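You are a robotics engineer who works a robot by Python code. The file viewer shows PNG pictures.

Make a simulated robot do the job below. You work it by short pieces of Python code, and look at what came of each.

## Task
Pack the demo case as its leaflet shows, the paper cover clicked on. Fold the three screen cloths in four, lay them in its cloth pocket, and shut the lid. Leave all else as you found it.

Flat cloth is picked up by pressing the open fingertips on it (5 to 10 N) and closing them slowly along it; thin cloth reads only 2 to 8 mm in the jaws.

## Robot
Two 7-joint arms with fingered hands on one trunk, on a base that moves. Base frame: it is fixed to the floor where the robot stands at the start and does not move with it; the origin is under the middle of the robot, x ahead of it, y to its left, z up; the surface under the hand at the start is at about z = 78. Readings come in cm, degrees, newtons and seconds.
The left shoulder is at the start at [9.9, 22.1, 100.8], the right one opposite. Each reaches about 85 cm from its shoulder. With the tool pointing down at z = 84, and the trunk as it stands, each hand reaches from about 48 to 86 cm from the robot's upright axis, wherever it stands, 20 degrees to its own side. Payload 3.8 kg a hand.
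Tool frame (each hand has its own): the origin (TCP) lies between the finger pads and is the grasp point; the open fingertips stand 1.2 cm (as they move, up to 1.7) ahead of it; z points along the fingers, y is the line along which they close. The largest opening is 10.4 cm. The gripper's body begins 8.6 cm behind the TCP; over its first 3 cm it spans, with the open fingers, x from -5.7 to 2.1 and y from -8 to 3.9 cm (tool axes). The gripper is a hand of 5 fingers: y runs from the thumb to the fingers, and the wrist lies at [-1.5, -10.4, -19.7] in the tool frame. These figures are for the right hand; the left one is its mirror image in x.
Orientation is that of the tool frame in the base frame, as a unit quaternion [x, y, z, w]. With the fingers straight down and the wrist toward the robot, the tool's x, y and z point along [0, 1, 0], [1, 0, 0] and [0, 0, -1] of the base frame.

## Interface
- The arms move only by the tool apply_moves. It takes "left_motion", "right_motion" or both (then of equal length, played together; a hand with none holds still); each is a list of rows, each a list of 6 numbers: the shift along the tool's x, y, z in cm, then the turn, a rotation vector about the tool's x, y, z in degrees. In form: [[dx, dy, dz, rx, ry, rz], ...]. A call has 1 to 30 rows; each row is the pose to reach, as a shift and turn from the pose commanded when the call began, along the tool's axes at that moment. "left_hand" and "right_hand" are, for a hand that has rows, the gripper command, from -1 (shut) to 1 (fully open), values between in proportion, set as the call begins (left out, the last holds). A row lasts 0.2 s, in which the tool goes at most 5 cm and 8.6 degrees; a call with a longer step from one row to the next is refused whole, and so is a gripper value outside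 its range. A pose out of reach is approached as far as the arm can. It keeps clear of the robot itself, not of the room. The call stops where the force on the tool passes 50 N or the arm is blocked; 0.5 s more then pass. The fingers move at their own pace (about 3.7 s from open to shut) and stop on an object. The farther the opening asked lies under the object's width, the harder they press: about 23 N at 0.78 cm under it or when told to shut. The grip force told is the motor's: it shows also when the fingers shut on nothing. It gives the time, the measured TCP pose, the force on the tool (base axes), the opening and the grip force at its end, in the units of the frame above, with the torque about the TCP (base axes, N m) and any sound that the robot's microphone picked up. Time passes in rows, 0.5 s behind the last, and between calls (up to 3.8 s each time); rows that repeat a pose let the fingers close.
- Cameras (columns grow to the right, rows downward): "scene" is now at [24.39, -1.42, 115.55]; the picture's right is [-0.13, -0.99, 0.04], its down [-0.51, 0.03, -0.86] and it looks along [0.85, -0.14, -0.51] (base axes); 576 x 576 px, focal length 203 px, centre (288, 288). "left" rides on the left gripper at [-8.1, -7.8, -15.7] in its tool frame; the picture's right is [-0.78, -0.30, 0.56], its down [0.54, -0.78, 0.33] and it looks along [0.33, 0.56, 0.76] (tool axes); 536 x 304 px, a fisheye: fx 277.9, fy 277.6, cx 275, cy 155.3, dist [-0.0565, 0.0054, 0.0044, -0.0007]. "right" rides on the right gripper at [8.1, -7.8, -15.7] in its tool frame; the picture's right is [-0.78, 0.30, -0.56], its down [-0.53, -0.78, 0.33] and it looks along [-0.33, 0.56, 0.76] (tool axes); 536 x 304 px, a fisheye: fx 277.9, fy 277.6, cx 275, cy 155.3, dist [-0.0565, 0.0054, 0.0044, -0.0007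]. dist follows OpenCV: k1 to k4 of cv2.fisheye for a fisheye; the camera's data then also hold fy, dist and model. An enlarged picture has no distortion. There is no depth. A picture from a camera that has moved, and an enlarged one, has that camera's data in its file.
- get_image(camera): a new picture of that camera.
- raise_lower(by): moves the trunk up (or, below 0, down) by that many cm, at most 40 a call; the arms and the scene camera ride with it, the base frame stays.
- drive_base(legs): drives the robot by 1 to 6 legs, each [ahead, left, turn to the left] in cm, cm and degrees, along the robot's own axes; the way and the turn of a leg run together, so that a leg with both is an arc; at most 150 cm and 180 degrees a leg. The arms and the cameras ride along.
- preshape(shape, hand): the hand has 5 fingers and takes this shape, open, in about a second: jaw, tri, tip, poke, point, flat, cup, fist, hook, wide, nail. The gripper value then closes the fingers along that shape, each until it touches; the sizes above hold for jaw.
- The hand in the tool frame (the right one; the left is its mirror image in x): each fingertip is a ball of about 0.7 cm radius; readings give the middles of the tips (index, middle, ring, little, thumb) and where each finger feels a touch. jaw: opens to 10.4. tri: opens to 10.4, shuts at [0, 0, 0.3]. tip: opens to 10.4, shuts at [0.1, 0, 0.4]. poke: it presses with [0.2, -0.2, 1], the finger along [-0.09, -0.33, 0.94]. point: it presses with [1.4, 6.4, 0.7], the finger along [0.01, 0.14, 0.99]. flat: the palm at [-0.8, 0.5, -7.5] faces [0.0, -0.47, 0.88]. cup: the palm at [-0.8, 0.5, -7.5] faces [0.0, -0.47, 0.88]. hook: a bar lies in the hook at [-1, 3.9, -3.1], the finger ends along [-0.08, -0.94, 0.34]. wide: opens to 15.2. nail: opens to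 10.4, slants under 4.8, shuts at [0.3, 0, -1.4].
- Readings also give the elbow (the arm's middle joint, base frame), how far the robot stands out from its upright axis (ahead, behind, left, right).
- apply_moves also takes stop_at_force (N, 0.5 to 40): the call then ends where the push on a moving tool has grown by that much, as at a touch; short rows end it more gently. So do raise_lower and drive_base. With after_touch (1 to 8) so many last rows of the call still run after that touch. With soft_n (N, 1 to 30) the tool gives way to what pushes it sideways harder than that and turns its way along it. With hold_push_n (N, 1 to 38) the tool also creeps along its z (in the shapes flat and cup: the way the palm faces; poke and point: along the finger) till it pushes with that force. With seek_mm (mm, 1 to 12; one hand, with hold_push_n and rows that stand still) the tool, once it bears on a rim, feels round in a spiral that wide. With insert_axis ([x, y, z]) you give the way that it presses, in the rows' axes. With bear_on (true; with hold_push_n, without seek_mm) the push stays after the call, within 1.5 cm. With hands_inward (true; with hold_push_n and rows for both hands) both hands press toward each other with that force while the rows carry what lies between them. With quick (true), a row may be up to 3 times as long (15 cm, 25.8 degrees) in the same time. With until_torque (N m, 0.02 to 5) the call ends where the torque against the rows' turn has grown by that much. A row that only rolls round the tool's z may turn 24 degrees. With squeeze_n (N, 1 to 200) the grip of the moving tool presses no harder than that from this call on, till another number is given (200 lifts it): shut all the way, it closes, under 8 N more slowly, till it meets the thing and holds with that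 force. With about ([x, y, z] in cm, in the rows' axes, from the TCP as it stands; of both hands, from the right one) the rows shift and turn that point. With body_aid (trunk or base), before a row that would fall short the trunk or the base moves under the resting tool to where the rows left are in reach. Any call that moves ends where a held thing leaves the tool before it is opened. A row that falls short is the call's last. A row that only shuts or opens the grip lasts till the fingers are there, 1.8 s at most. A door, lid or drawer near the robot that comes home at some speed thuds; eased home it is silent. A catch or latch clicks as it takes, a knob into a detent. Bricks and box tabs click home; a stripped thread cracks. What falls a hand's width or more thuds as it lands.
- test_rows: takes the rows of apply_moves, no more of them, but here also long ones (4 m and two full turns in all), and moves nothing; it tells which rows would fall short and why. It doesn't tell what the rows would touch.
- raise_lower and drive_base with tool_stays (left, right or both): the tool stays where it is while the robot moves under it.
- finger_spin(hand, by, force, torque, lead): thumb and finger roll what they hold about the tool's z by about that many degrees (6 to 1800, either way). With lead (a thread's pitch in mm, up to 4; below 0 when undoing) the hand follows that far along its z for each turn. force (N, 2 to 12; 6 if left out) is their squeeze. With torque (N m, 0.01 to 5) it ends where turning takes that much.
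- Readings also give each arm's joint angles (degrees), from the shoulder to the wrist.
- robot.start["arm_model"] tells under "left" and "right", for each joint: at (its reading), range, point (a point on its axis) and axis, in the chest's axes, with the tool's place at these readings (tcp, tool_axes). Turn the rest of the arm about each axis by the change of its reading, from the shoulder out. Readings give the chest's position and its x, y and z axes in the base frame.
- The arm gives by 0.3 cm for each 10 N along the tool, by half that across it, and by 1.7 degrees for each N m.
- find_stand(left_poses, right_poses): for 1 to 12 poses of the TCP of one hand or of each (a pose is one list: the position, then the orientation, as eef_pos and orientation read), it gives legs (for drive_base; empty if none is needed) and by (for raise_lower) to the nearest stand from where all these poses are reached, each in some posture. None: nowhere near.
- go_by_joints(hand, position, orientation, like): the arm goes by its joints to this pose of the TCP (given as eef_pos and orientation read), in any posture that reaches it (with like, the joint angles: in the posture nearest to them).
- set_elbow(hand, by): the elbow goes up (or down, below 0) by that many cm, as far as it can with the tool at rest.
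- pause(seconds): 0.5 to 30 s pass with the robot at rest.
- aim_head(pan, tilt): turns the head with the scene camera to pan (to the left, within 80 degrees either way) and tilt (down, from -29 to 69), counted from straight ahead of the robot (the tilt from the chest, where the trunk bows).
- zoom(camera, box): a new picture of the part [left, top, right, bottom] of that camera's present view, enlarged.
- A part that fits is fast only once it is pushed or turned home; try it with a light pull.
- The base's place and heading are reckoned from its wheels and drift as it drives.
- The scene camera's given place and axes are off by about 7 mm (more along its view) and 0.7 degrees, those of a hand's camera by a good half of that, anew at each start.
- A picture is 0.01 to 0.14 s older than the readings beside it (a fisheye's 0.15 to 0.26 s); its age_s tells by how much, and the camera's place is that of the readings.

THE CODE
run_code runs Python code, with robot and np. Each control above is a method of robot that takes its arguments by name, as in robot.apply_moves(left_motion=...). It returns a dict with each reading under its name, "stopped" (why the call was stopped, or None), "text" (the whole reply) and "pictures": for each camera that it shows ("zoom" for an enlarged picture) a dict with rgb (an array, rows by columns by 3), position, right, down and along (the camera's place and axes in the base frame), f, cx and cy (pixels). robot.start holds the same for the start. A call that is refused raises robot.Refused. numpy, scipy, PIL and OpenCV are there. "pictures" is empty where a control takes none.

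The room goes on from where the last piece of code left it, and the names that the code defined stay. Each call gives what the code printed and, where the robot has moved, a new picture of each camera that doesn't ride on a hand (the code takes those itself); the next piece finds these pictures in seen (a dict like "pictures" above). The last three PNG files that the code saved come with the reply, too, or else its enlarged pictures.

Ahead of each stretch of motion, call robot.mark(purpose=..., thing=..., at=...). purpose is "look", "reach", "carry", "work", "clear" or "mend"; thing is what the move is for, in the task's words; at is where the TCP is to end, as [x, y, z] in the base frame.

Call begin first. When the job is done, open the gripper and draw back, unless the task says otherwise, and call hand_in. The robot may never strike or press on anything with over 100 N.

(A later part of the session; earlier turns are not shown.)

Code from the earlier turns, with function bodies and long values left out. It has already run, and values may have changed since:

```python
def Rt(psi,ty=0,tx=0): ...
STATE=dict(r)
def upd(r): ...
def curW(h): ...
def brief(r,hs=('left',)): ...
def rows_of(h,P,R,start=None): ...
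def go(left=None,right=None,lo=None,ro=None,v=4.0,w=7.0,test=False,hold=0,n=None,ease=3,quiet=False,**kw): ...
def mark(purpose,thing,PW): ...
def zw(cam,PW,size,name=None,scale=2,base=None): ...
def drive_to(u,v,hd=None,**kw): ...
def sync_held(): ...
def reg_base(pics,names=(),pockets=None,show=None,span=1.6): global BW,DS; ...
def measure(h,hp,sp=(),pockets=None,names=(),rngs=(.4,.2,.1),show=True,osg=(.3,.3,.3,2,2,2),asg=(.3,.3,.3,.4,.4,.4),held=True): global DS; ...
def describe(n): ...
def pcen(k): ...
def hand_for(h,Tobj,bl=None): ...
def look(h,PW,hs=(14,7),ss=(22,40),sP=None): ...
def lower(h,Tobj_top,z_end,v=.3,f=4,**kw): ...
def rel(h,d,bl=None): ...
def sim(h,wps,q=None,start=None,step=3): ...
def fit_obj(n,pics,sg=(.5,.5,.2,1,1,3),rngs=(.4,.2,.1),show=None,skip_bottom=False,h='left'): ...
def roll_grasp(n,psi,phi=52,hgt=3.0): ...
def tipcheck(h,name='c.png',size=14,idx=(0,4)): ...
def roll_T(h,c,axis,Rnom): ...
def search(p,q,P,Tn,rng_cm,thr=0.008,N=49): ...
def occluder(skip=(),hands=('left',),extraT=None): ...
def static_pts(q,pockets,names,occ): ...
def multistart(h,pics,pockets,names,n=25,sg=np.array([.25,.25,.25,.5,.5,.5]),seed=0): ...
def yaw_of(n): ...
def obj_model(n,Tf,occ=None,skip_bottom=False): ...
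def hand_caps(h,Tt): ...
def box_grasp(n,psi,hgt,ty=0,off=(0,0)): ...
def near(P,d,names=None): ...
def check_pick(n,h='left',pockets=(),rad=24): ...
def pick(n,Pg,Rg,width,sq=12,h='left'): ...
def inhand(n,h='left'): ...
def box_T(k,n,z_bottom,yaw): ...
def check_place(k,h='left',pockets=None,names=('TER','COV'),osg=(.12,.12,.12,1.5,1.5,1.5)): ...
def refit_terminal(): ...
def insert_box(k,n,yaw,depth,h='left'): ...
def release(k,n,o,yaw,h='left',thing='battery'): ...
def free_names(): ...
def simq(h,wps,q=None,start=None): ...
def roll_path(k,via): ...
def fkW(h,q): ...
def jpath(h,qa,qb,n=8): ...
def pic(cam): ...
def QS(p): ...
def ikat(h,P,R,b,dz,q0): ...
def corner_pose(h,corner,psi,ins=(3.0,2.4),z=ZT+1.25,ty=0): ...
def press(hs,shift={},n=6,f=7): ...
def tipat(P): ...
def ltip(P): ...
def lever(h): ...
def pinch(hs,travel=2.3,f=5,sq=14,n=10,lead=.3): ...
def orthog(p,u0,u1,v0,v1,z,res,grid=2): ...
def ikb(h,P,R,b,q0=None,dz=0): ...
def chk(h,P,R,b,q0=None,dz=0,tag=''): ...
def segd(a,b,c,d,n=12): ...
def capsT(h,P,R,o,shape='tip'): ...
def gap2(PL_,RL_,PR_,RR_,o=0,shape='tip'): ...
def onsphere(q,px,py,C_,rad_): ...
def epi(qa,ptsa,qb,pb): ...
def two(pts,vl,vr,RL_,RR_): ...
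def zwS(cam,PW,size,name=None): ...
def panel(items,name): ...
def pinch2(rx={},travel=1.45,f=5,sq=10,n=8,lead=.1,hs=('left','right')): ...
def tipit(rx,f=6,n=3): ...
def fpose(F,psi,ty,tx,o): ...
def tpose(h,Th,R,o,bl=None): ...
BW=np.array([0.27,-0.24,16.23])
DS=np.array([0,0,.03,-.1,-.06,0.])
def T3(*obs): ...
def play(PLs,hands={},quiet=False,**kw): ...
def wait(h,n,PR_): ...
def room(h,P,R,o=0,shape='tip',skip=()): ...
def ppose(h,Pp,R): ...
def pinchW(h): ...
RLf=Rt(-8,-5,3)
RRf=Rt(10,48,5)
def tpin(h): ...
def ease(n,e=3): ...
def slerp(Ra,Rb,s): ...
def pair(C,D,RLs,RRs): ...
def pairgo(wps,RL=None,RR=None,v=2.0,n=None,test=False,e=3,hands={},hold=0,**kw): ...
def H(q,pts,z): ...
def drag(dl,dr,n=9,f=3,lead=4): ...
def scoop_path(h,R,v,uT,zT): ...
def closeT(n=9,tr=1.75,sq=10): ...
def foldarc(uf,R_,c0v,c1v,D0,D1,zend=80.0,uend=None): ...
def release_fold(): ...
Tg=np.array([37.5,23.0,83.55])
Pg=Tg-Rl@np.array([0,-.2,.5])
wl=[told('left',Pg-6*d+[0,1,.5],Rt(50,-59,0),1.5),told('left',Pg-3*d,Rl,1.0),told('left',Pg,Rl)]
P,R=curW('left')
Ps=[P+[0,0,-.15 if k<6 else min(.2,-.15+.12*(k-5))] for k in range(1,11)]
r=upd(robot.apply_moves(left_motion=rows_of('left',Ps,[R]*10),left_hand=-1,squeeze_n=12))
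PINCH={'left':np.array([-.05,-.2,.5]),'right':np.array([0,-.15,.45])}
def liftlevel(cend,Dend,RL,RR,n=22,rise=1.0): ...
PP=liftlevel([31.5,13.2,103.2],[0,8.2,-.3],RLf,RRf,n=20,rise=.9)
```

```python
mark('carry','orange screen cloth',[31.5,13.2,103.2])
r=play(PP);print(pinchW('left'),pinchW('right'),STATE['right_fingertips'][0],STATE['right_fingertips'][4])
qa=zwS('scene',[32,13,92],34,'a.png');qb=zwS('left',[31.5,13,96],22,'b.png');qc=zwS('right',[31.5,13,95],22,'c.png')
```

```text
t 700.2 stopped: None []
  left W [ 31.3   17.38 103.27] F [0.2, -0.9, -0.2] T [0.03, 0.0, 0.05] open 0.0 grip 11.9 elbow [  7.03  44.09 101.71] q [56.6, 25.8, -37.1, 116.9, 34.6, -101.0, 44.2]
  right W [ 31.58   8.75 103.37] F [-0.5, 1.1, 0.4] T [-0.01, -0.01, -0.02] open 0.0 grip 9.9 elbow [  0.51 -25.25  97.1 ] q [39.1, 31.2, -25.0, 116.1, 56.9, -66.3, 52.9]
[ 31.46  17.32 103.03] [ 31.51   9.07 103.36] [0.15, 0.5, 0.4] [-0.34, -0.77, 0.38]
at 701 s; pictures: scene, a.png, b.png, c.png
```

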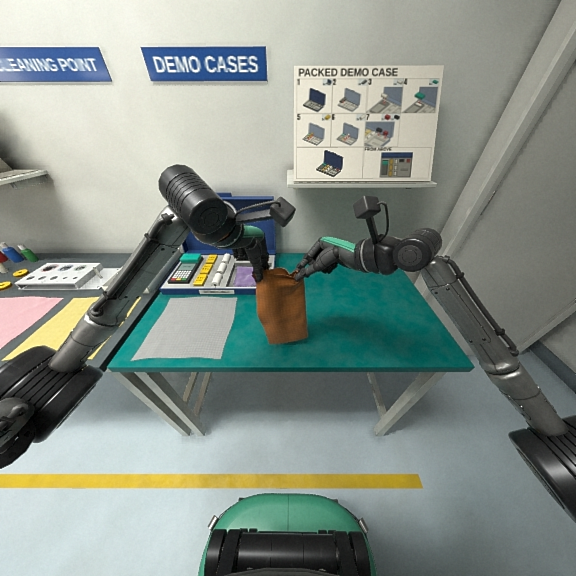

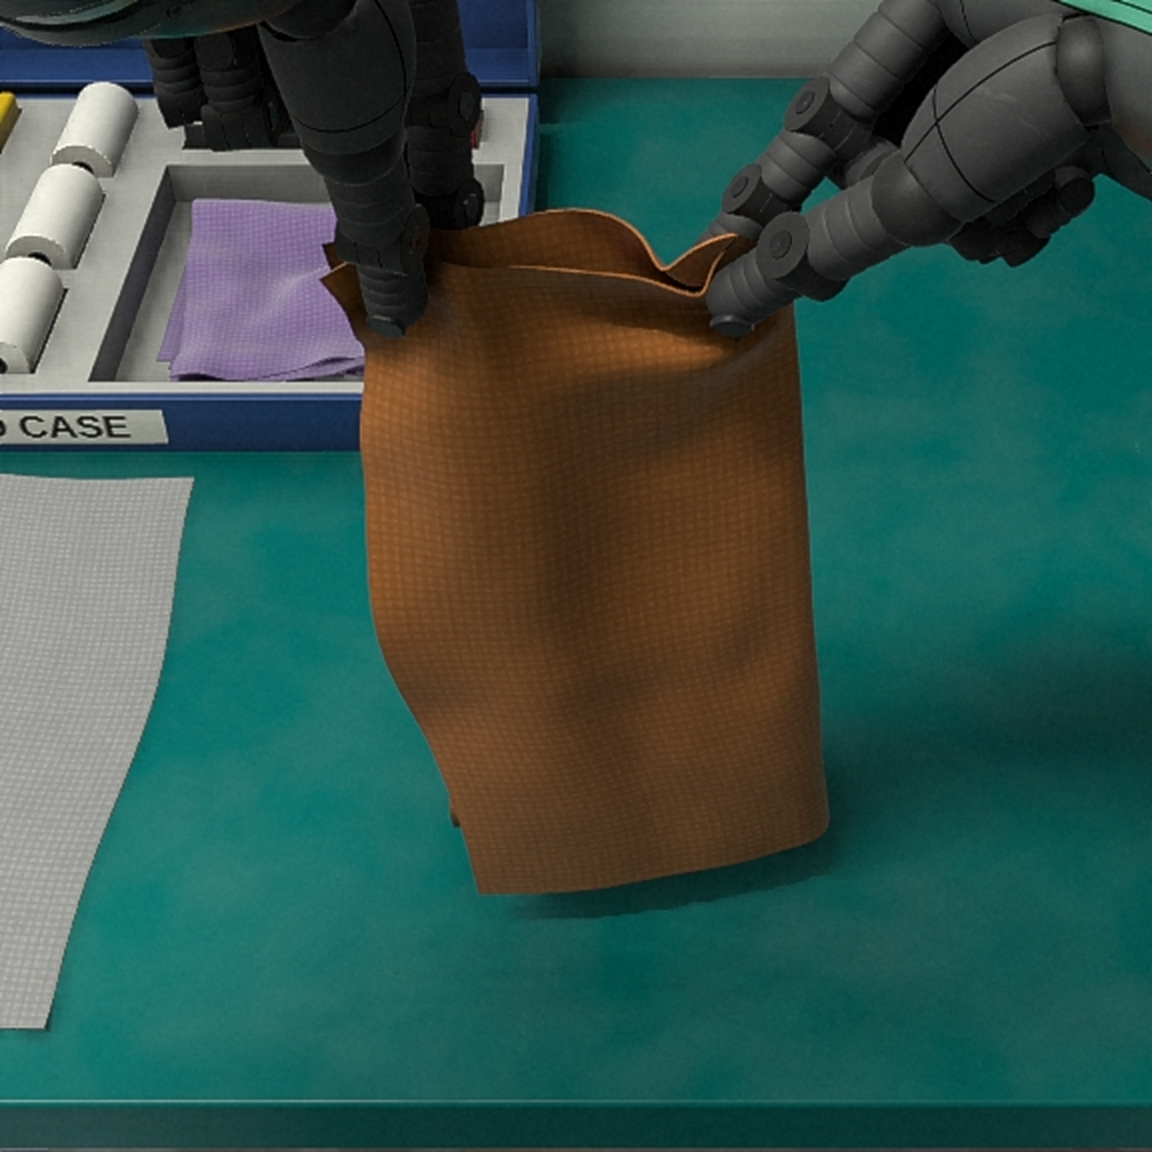

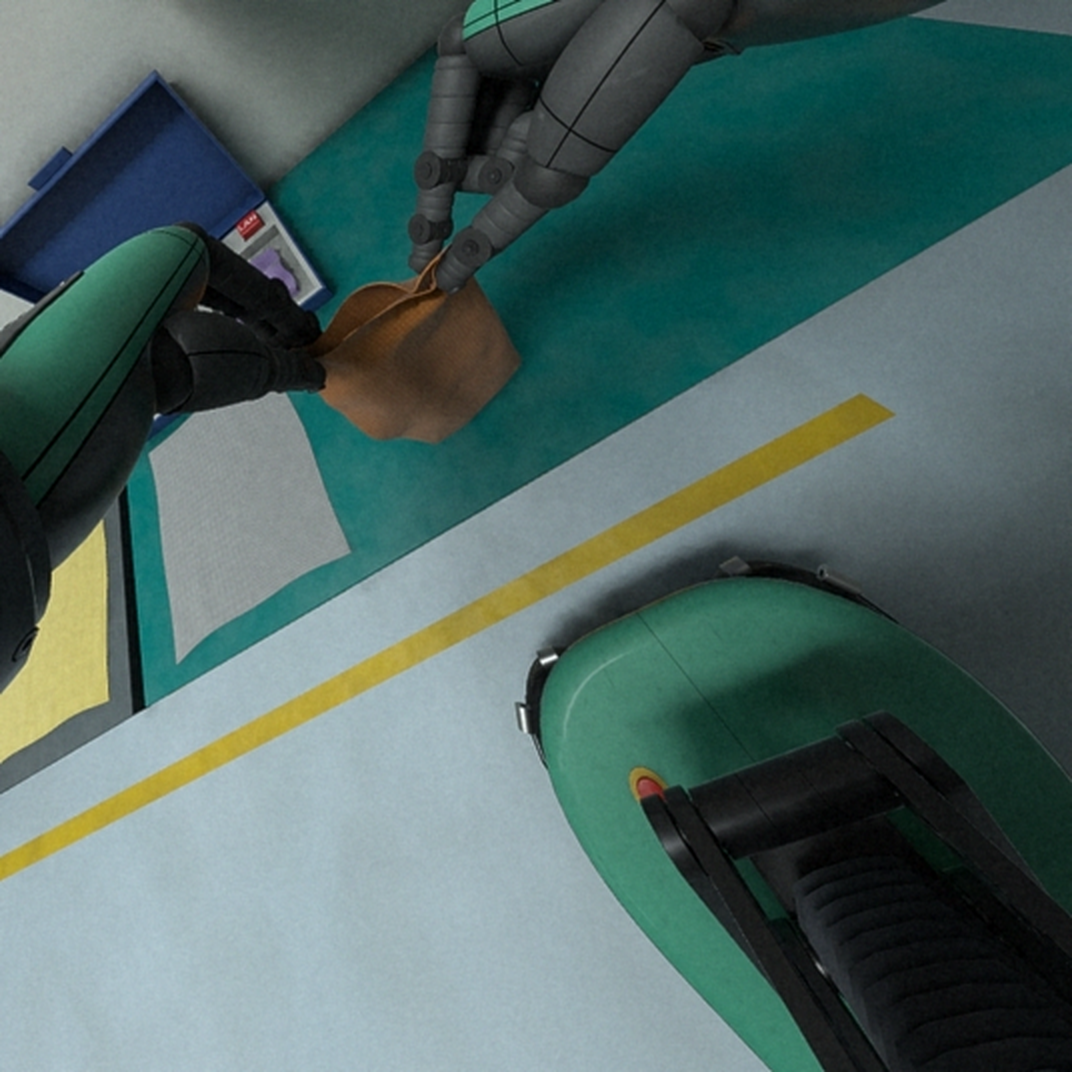

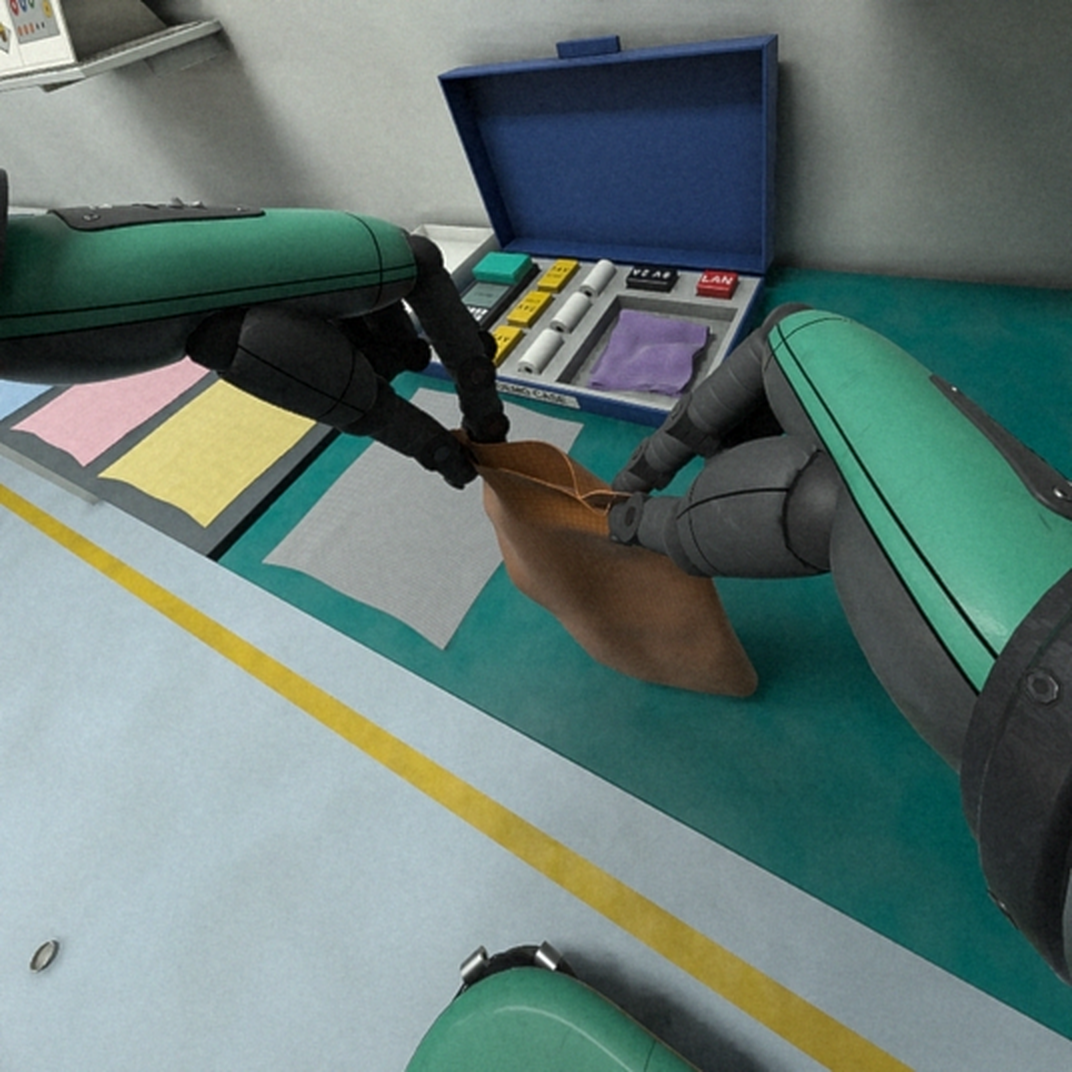

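```python
T3((qa,478,893),(qb,440,443));T3((qa,828,828),(qb,521,362),(qc,756,688))
qa=zwS('scene',[31.5,13,104],15,'a.png');qb=zwS('left',[31.5,11,103.5],8,'b.png');qc=zwS('right',[31.5,15,103.5],10,'c.png')
```

```text
[29.03 16.17 80.37] [0.23 0.23]
[31.67  5.11 80.13] [0.22 0.43 0.41]
at 701 s; pictures: a.png, b.png, c.png
```

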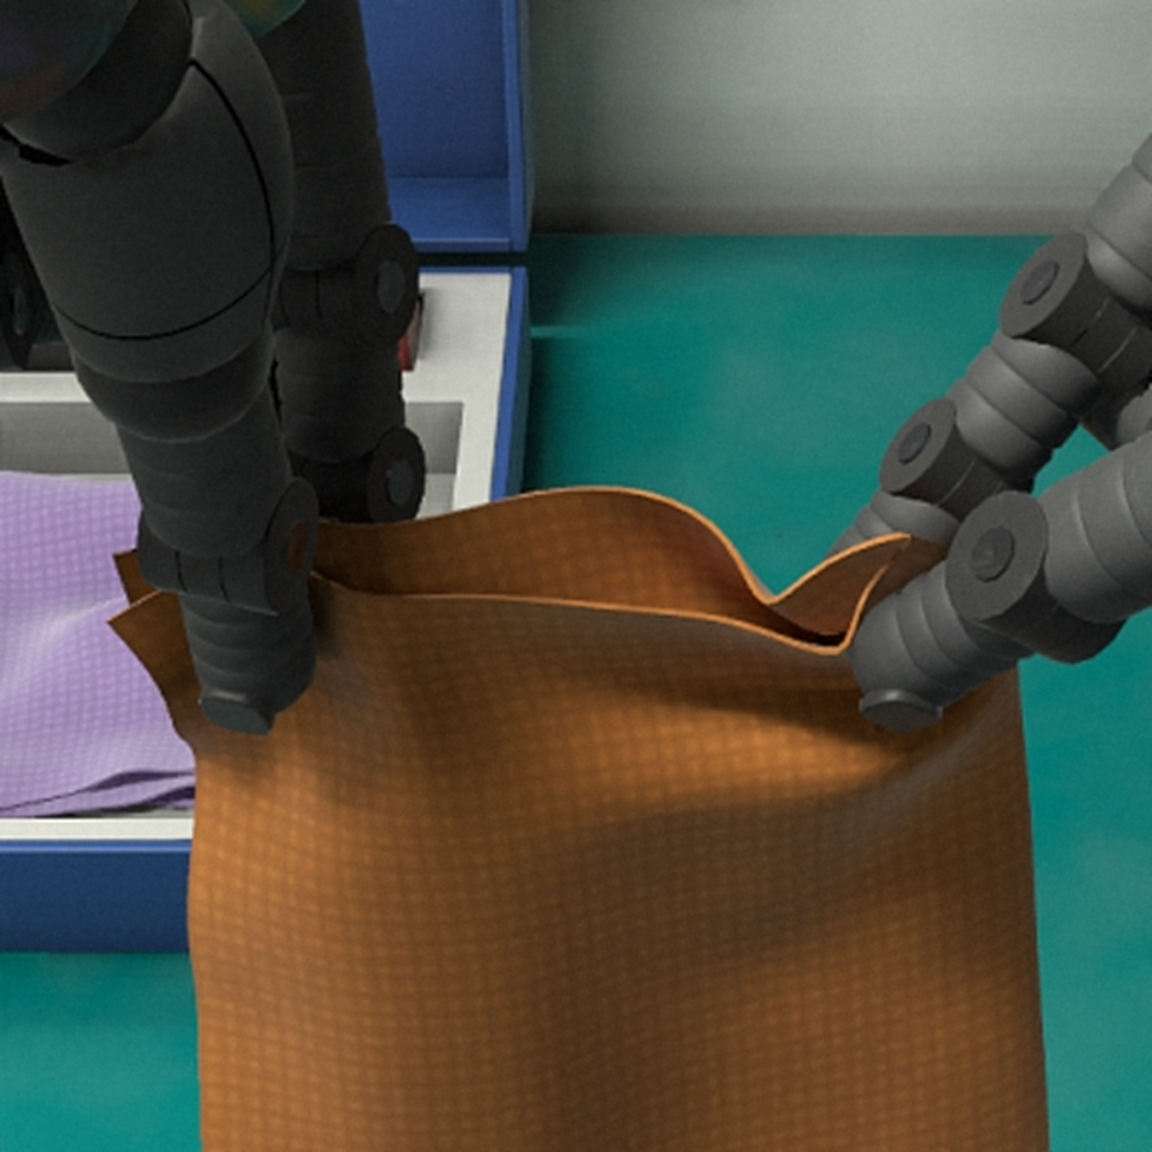

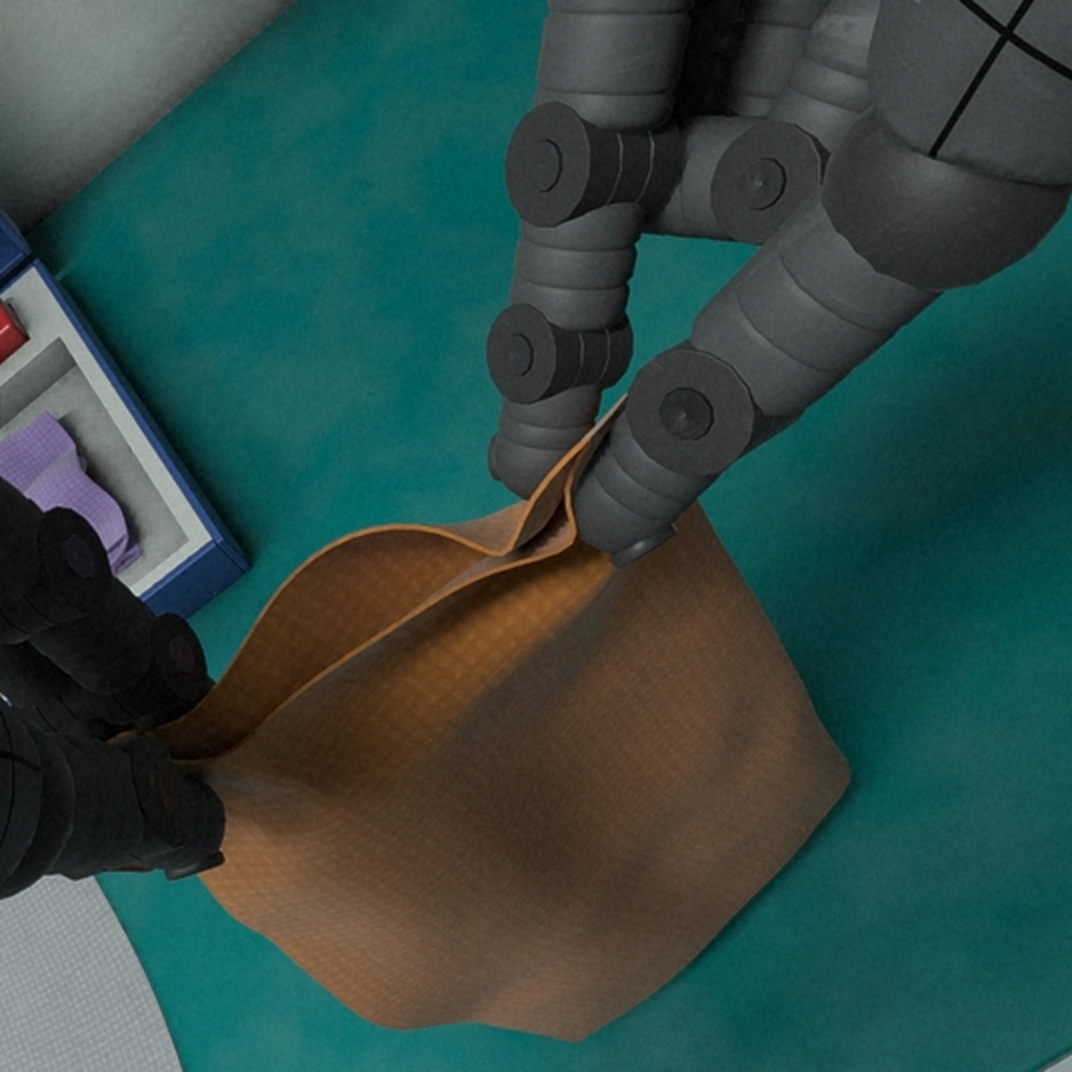

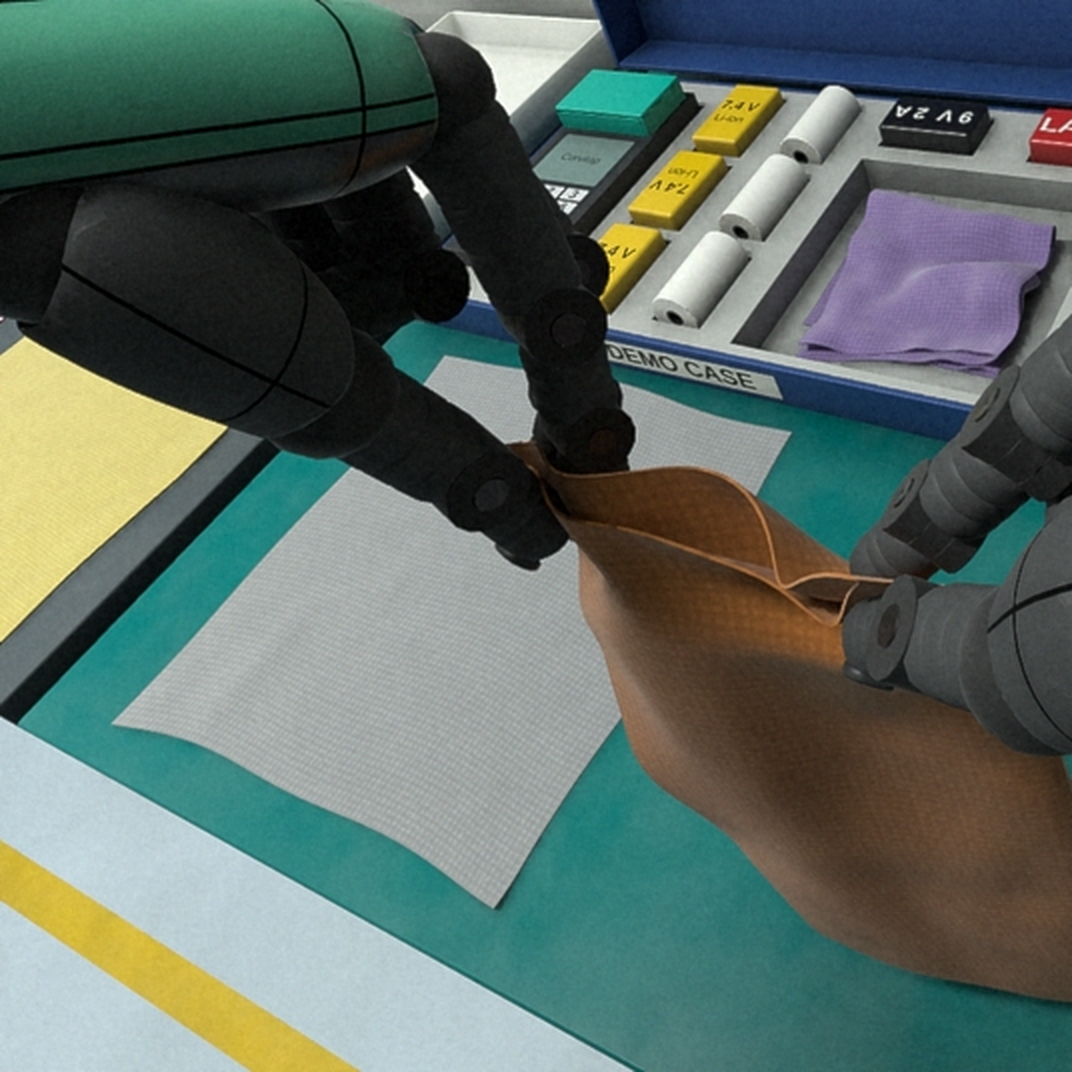

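```python
Dv=[0,7.85,.55]
mark('carry','orange screen cloth',[50.5,26.7,102.6])
r=pairgo([([33.4,13.3,102.7],Dv)],v=1.0,e=2,quiet=True)
print(STATE['left_force'],STATE['right_force'])
r=drive_to(-2.6,24.1,0)
print(pinchW('left'),pinchW('right'))
bw0,ds0=BW.copy(),DS.copy()
qa=zwS('scene',[56,30,86],40,'a.png');qb=zwS('left',[53,26,82],26,'b.png');qc=zwS('right',[53,26,82],26,'c.png')
```

```text
pinches [ 33.46  17.24 103.01] [ 33.38   9.37 102.43]
[0.0, -0.7, -0.2] [-0.6, 0.8, 0.4]
drove None 705.0 [-2.97 24.55  0.27]
[ 50.25  30.96 102.95] [ 50.23  23.12 102.36]
at 708 s; pictures: scene, a.png, b.png, c.png
```

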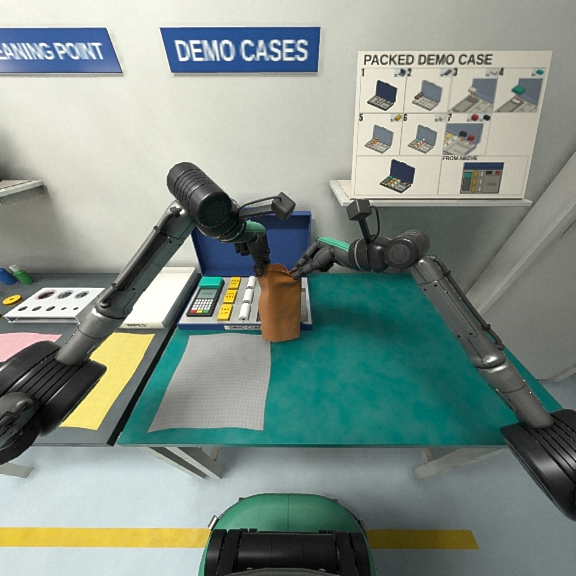

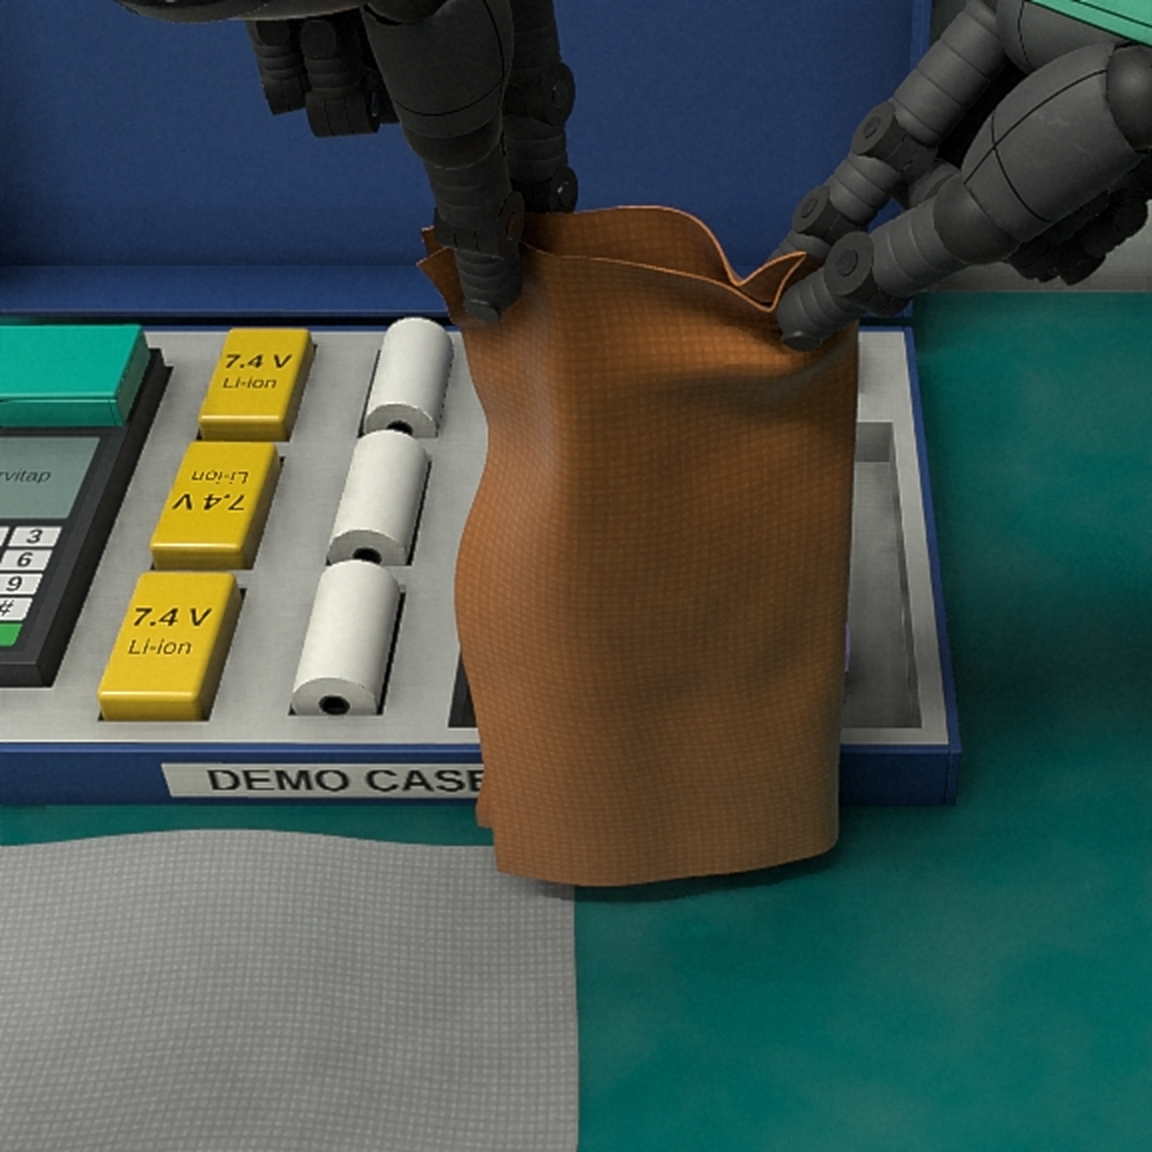

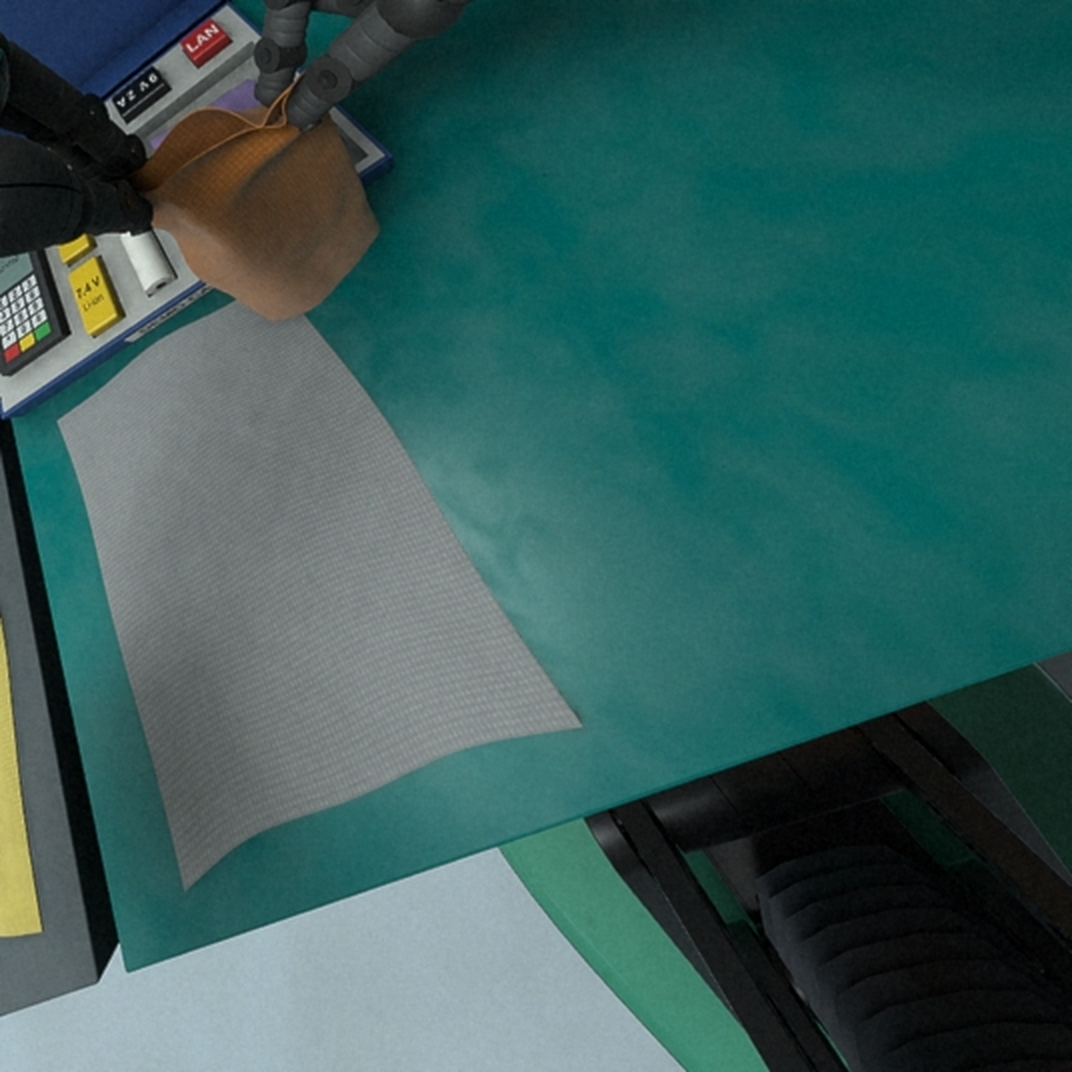

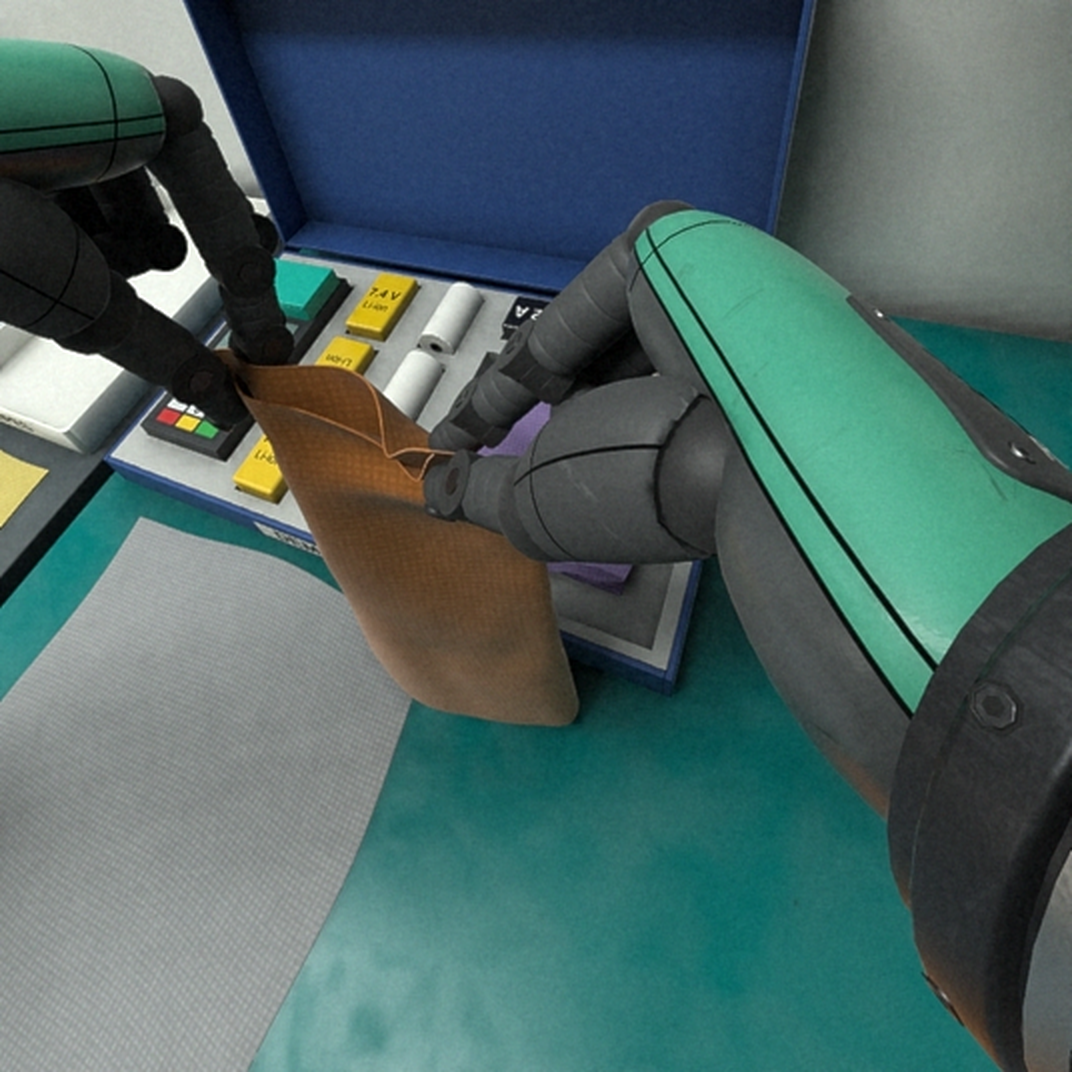

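```python
reg_base([zw('scene',[63,41,81],30)],names=['B1','B2','B3','rC','rB'],pockets=['C'],span=0)
print(pinchW('left'),pinchW('right'))
H(qa,[(449,727),(922,728),(893,424)],80.9)
H(qa,[(497,868),(478,826),(838,845)],79.8)
```

```text
s [ 0.08 -0.22 -0.   -0.01  0.05  0.23] +- [0.06 0.07 0.05 0.05 0.04 0.05]
[('C', 18, 48, 0.043), ('B1', 38, 38, 0.015), ('B2', 38, 38, 0.036), ('B3', 37, 37, 0.056), ('rC', 24, 24, 0.024), ('rB', 24, 24, 0.024)]
BW [-0.58  0.4  16.  ] base [-2.89 24.27  0.5 ]
[ 50.3   30.9  102.95] [ 50.32  23.05 102.36]
(449, 727) [53.7  34.81 80.9 ]
(922, 728) [53.86 18.42 80.9 ]
(893, 424) [70.08 18.58 80.9 ]
(497, 868) [48.66 32.67 79.8 ]
(478, 826) [50.34 33.5  79.8 ]
(838, 845) [49.72 21.41 79.8 ]
at 712 s; pictures: 1615_zoom.png
```

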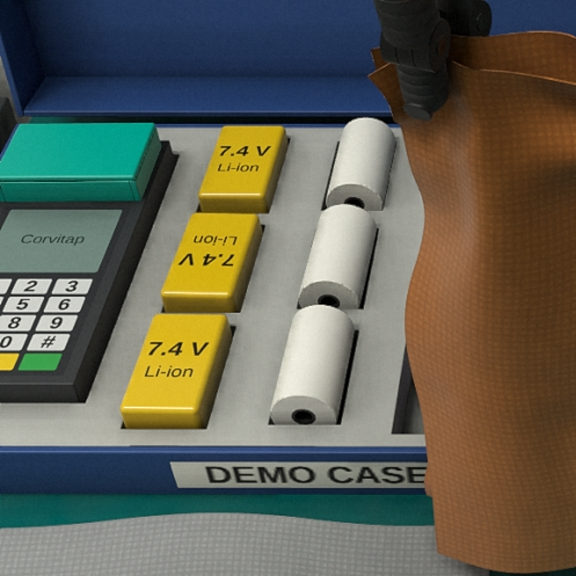

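```python
wp=[([57.5,26.4,101.6],[-.2,7.85,.5],2.5),([62.0,26.4,98.2],[-.6,7.82,.4],2),([65.2,26.4,95.7],[-1.0,7.78,.25])]
RRm=Rt(10,46,9)
PP=pairgo(wp,Rt(-7,-5,5),RRm,test=True,v=1.2)
mark('carry','orange screen cloth',[65.2,26.4,95.7])
r=pairgo(wp,Rt(-7,-5,5),RRm,v=1.2,hold=1)
qa=zwS('scene',[60,26,84],30,'a.png');qb=zwS('left',[57,26,80],20,'b.png');qc=zwS('right',[57,26,80],20,'c.png')
```

```text
17 rows; span 7.85 7.88 gap 3.5 room [(9.2, 13, [78.2, 34.2, 99.0]), (4.4, 0, [63.5, 10.5, 112.6])]
every row is in reach
left 
t 717.6 stopped: None []
  left W [64.44 30.3  96.07] F [-0.2, -0.6, -0.1] T [0.01, -0.03, 0.05] open 0.0 grip 11.8 elbow [ 26.8   51.81 103.7 ] q [64.1, 14.3, -41.3, 75.2, 28.8, -74.6, 30.7]
  right W [65.68 22.2  95.69] F [-0.4, 0.8, 0.1] T [0.01, -0.03, -0.02] open 0.0 grip 10.1 elbow [ 24.36  -4.27 100.1 ] q [54.5, 15.7, -30.1, 68.9, 60.1, -50.5, 26.0]
pinches [64.62 30.24 95.83] [65.65 22.52 95.67]
at 718 s; pictures: scene, a.png, b.png, c.png
```

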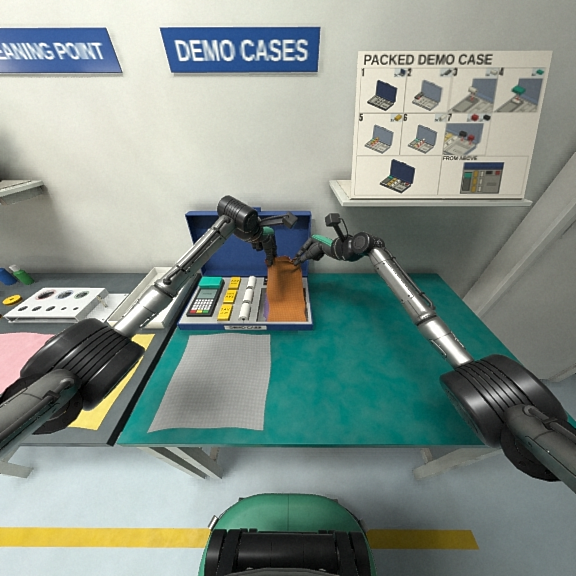

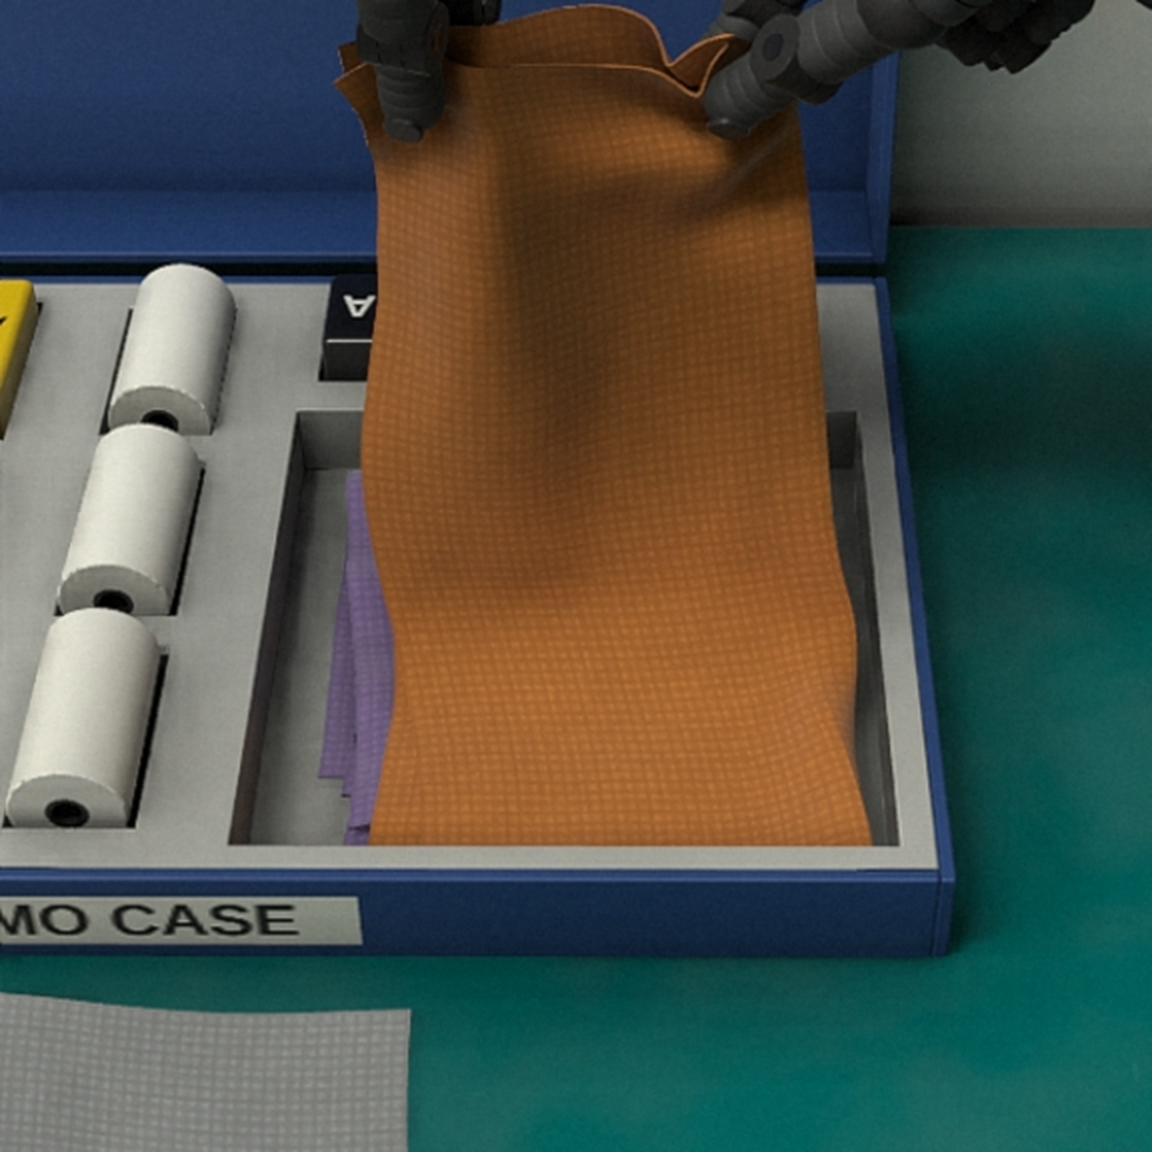

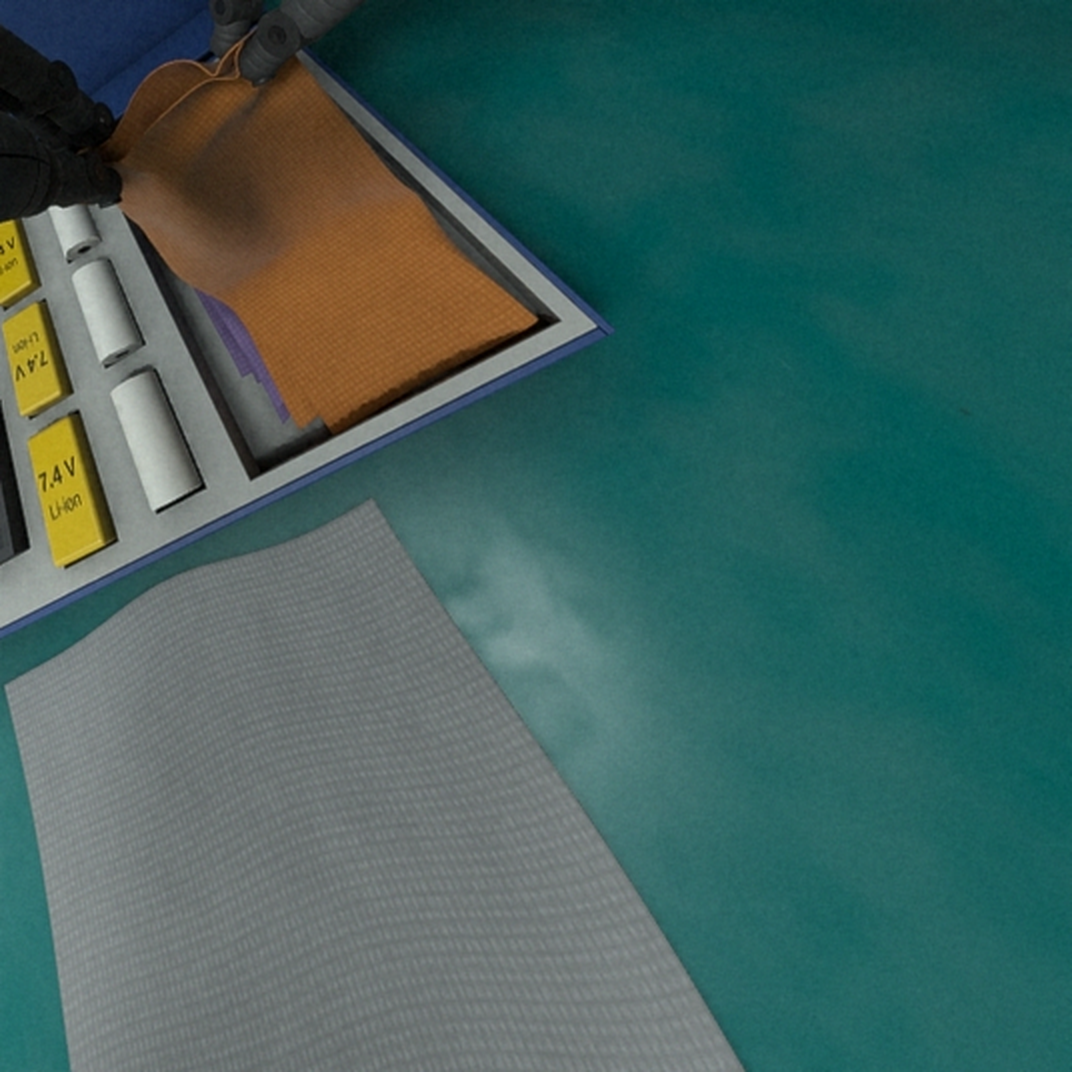

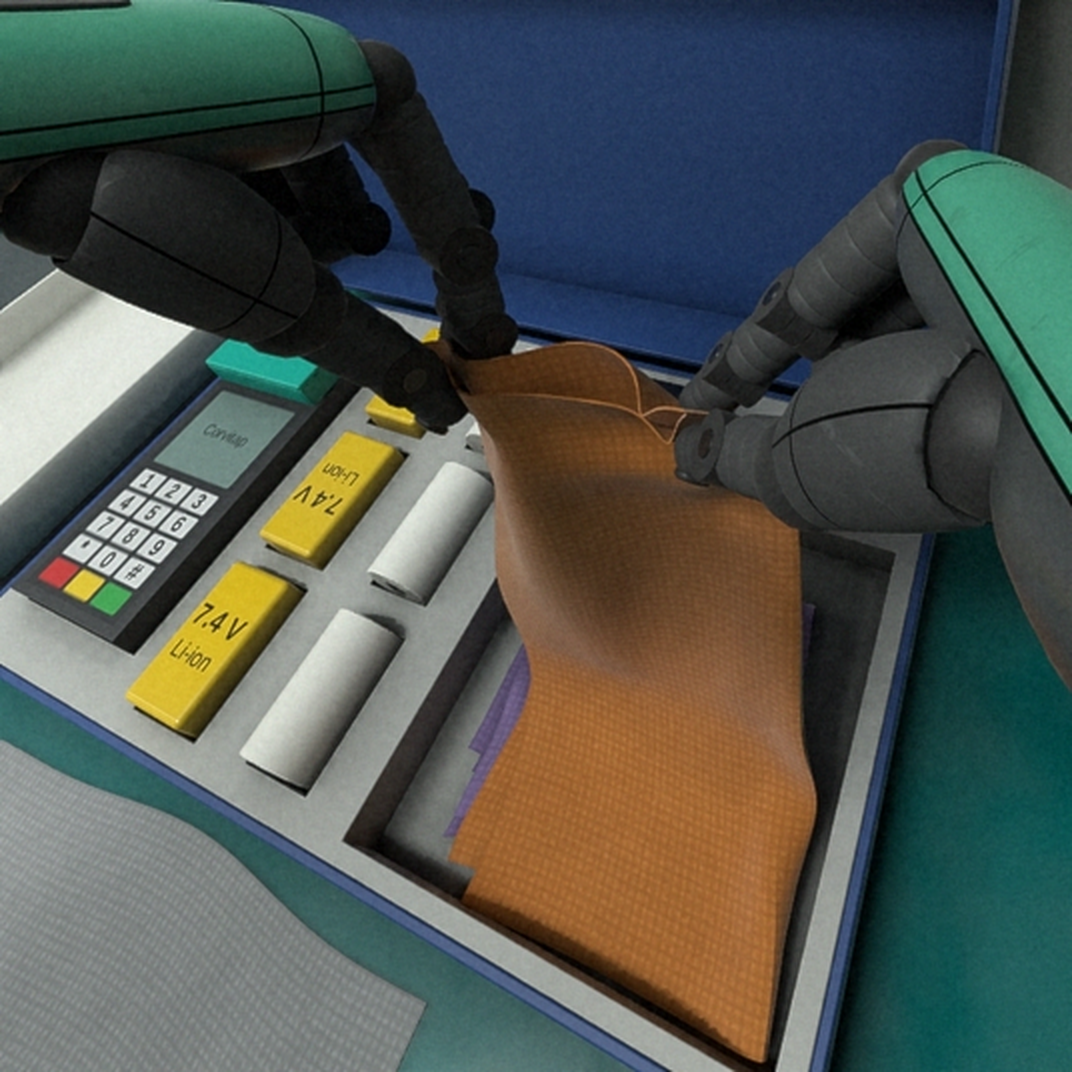

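```python
T3((qb,303,430),(qc,449,859));T3((qb,331,434),(qc,462,901));T3((qb,538,323),(qc,765,1062));T3((qb,286,423),(qc,444,835))
H(qa,[(856,640),(395,650)],81)
```

```text
[54.24 31.22 79.08] [0.26 0.26]
[53.52 29.97 79.18] [0.18 0.18]
[53.9  18.59 79.65] [0.27 0.27]
[54.79 31.86 79.07] [0.23 0.23]
(856, 640) [60.77 19.13 81.  ]
(395, 650) [60.25 31.3  81.  ]
at 718 s; pictures: none, as the robot has not moved
```

```python
wp=[([66.7,27.5,95.6],[-.2,7.82,.5],1.0),([70.8,27.3,90.2],[0,7.82,.5],.6),([70.2,27.2,88.3],[0,7.82,.3])]
RLx=Rt(-9,-6,16);RRx=Rt(16,46,12)
PP=pairgo(wp,RLx,RRx,test=True,v=1.0)
```

```text
13 rows; span 7.68 7.88 gap 3.5 room [(3.4, 13, [77.8, 35.2, 94.5]), (1.7, 14, [77.2, 18.2, 89.5])]
every row is in reach
left
at 718 s; pictures: scene
```

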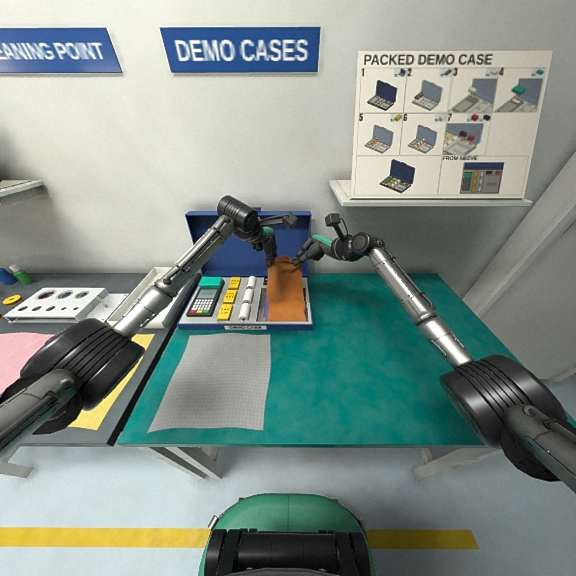

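```python
RRx=Rt(18,45,16)
print(gap2(ppose('left',[70.2,31.1,88.45],RLx),RLx,ppose('right',[70.2,23.3,88.15],RRx),RRx,0,'tri'))
mark('work','orange screen cloth',[70.2,27.2,88.3])
r=pairgo(wp,RLx,RRx,v=1.0)
qa=zwS('scene',[62,26,82],24,'a.png');qb=zwS('left',[61,26,80],17,'b.png');qc=zwS('right',[61,26,80],17,'c.png')
```

```text
(np.float64(4.5), (7, 7))
t 720.9 stopped: None []
  left W [69.94 31.2  88.65] F [-0.1, -0.6, 0.3] T [0.02, 0.03, 0.04] open 0.0 grip 12.2 elbow [ 25.48  50.84 101.11] q [58.4, 12.6, -41.4, 62.9, 22.8, -48.4, 27.8]
  right W [70.23 22.87 88.17] F [-0.3, 0.5, 0.0] T [0.04, -0.02, 0.0] open 0.0 grip 9.8 elbow [ 26.89   1.34 102.61] q [61.4, 4.3, -25.0, 36.0, 74.5, -40.6, -9.3]
pinches [70.22 31.12 88.44] [70.21 23.18 88.13]
at 721 s; pictures: scene, a.png, b.png, c.png
```

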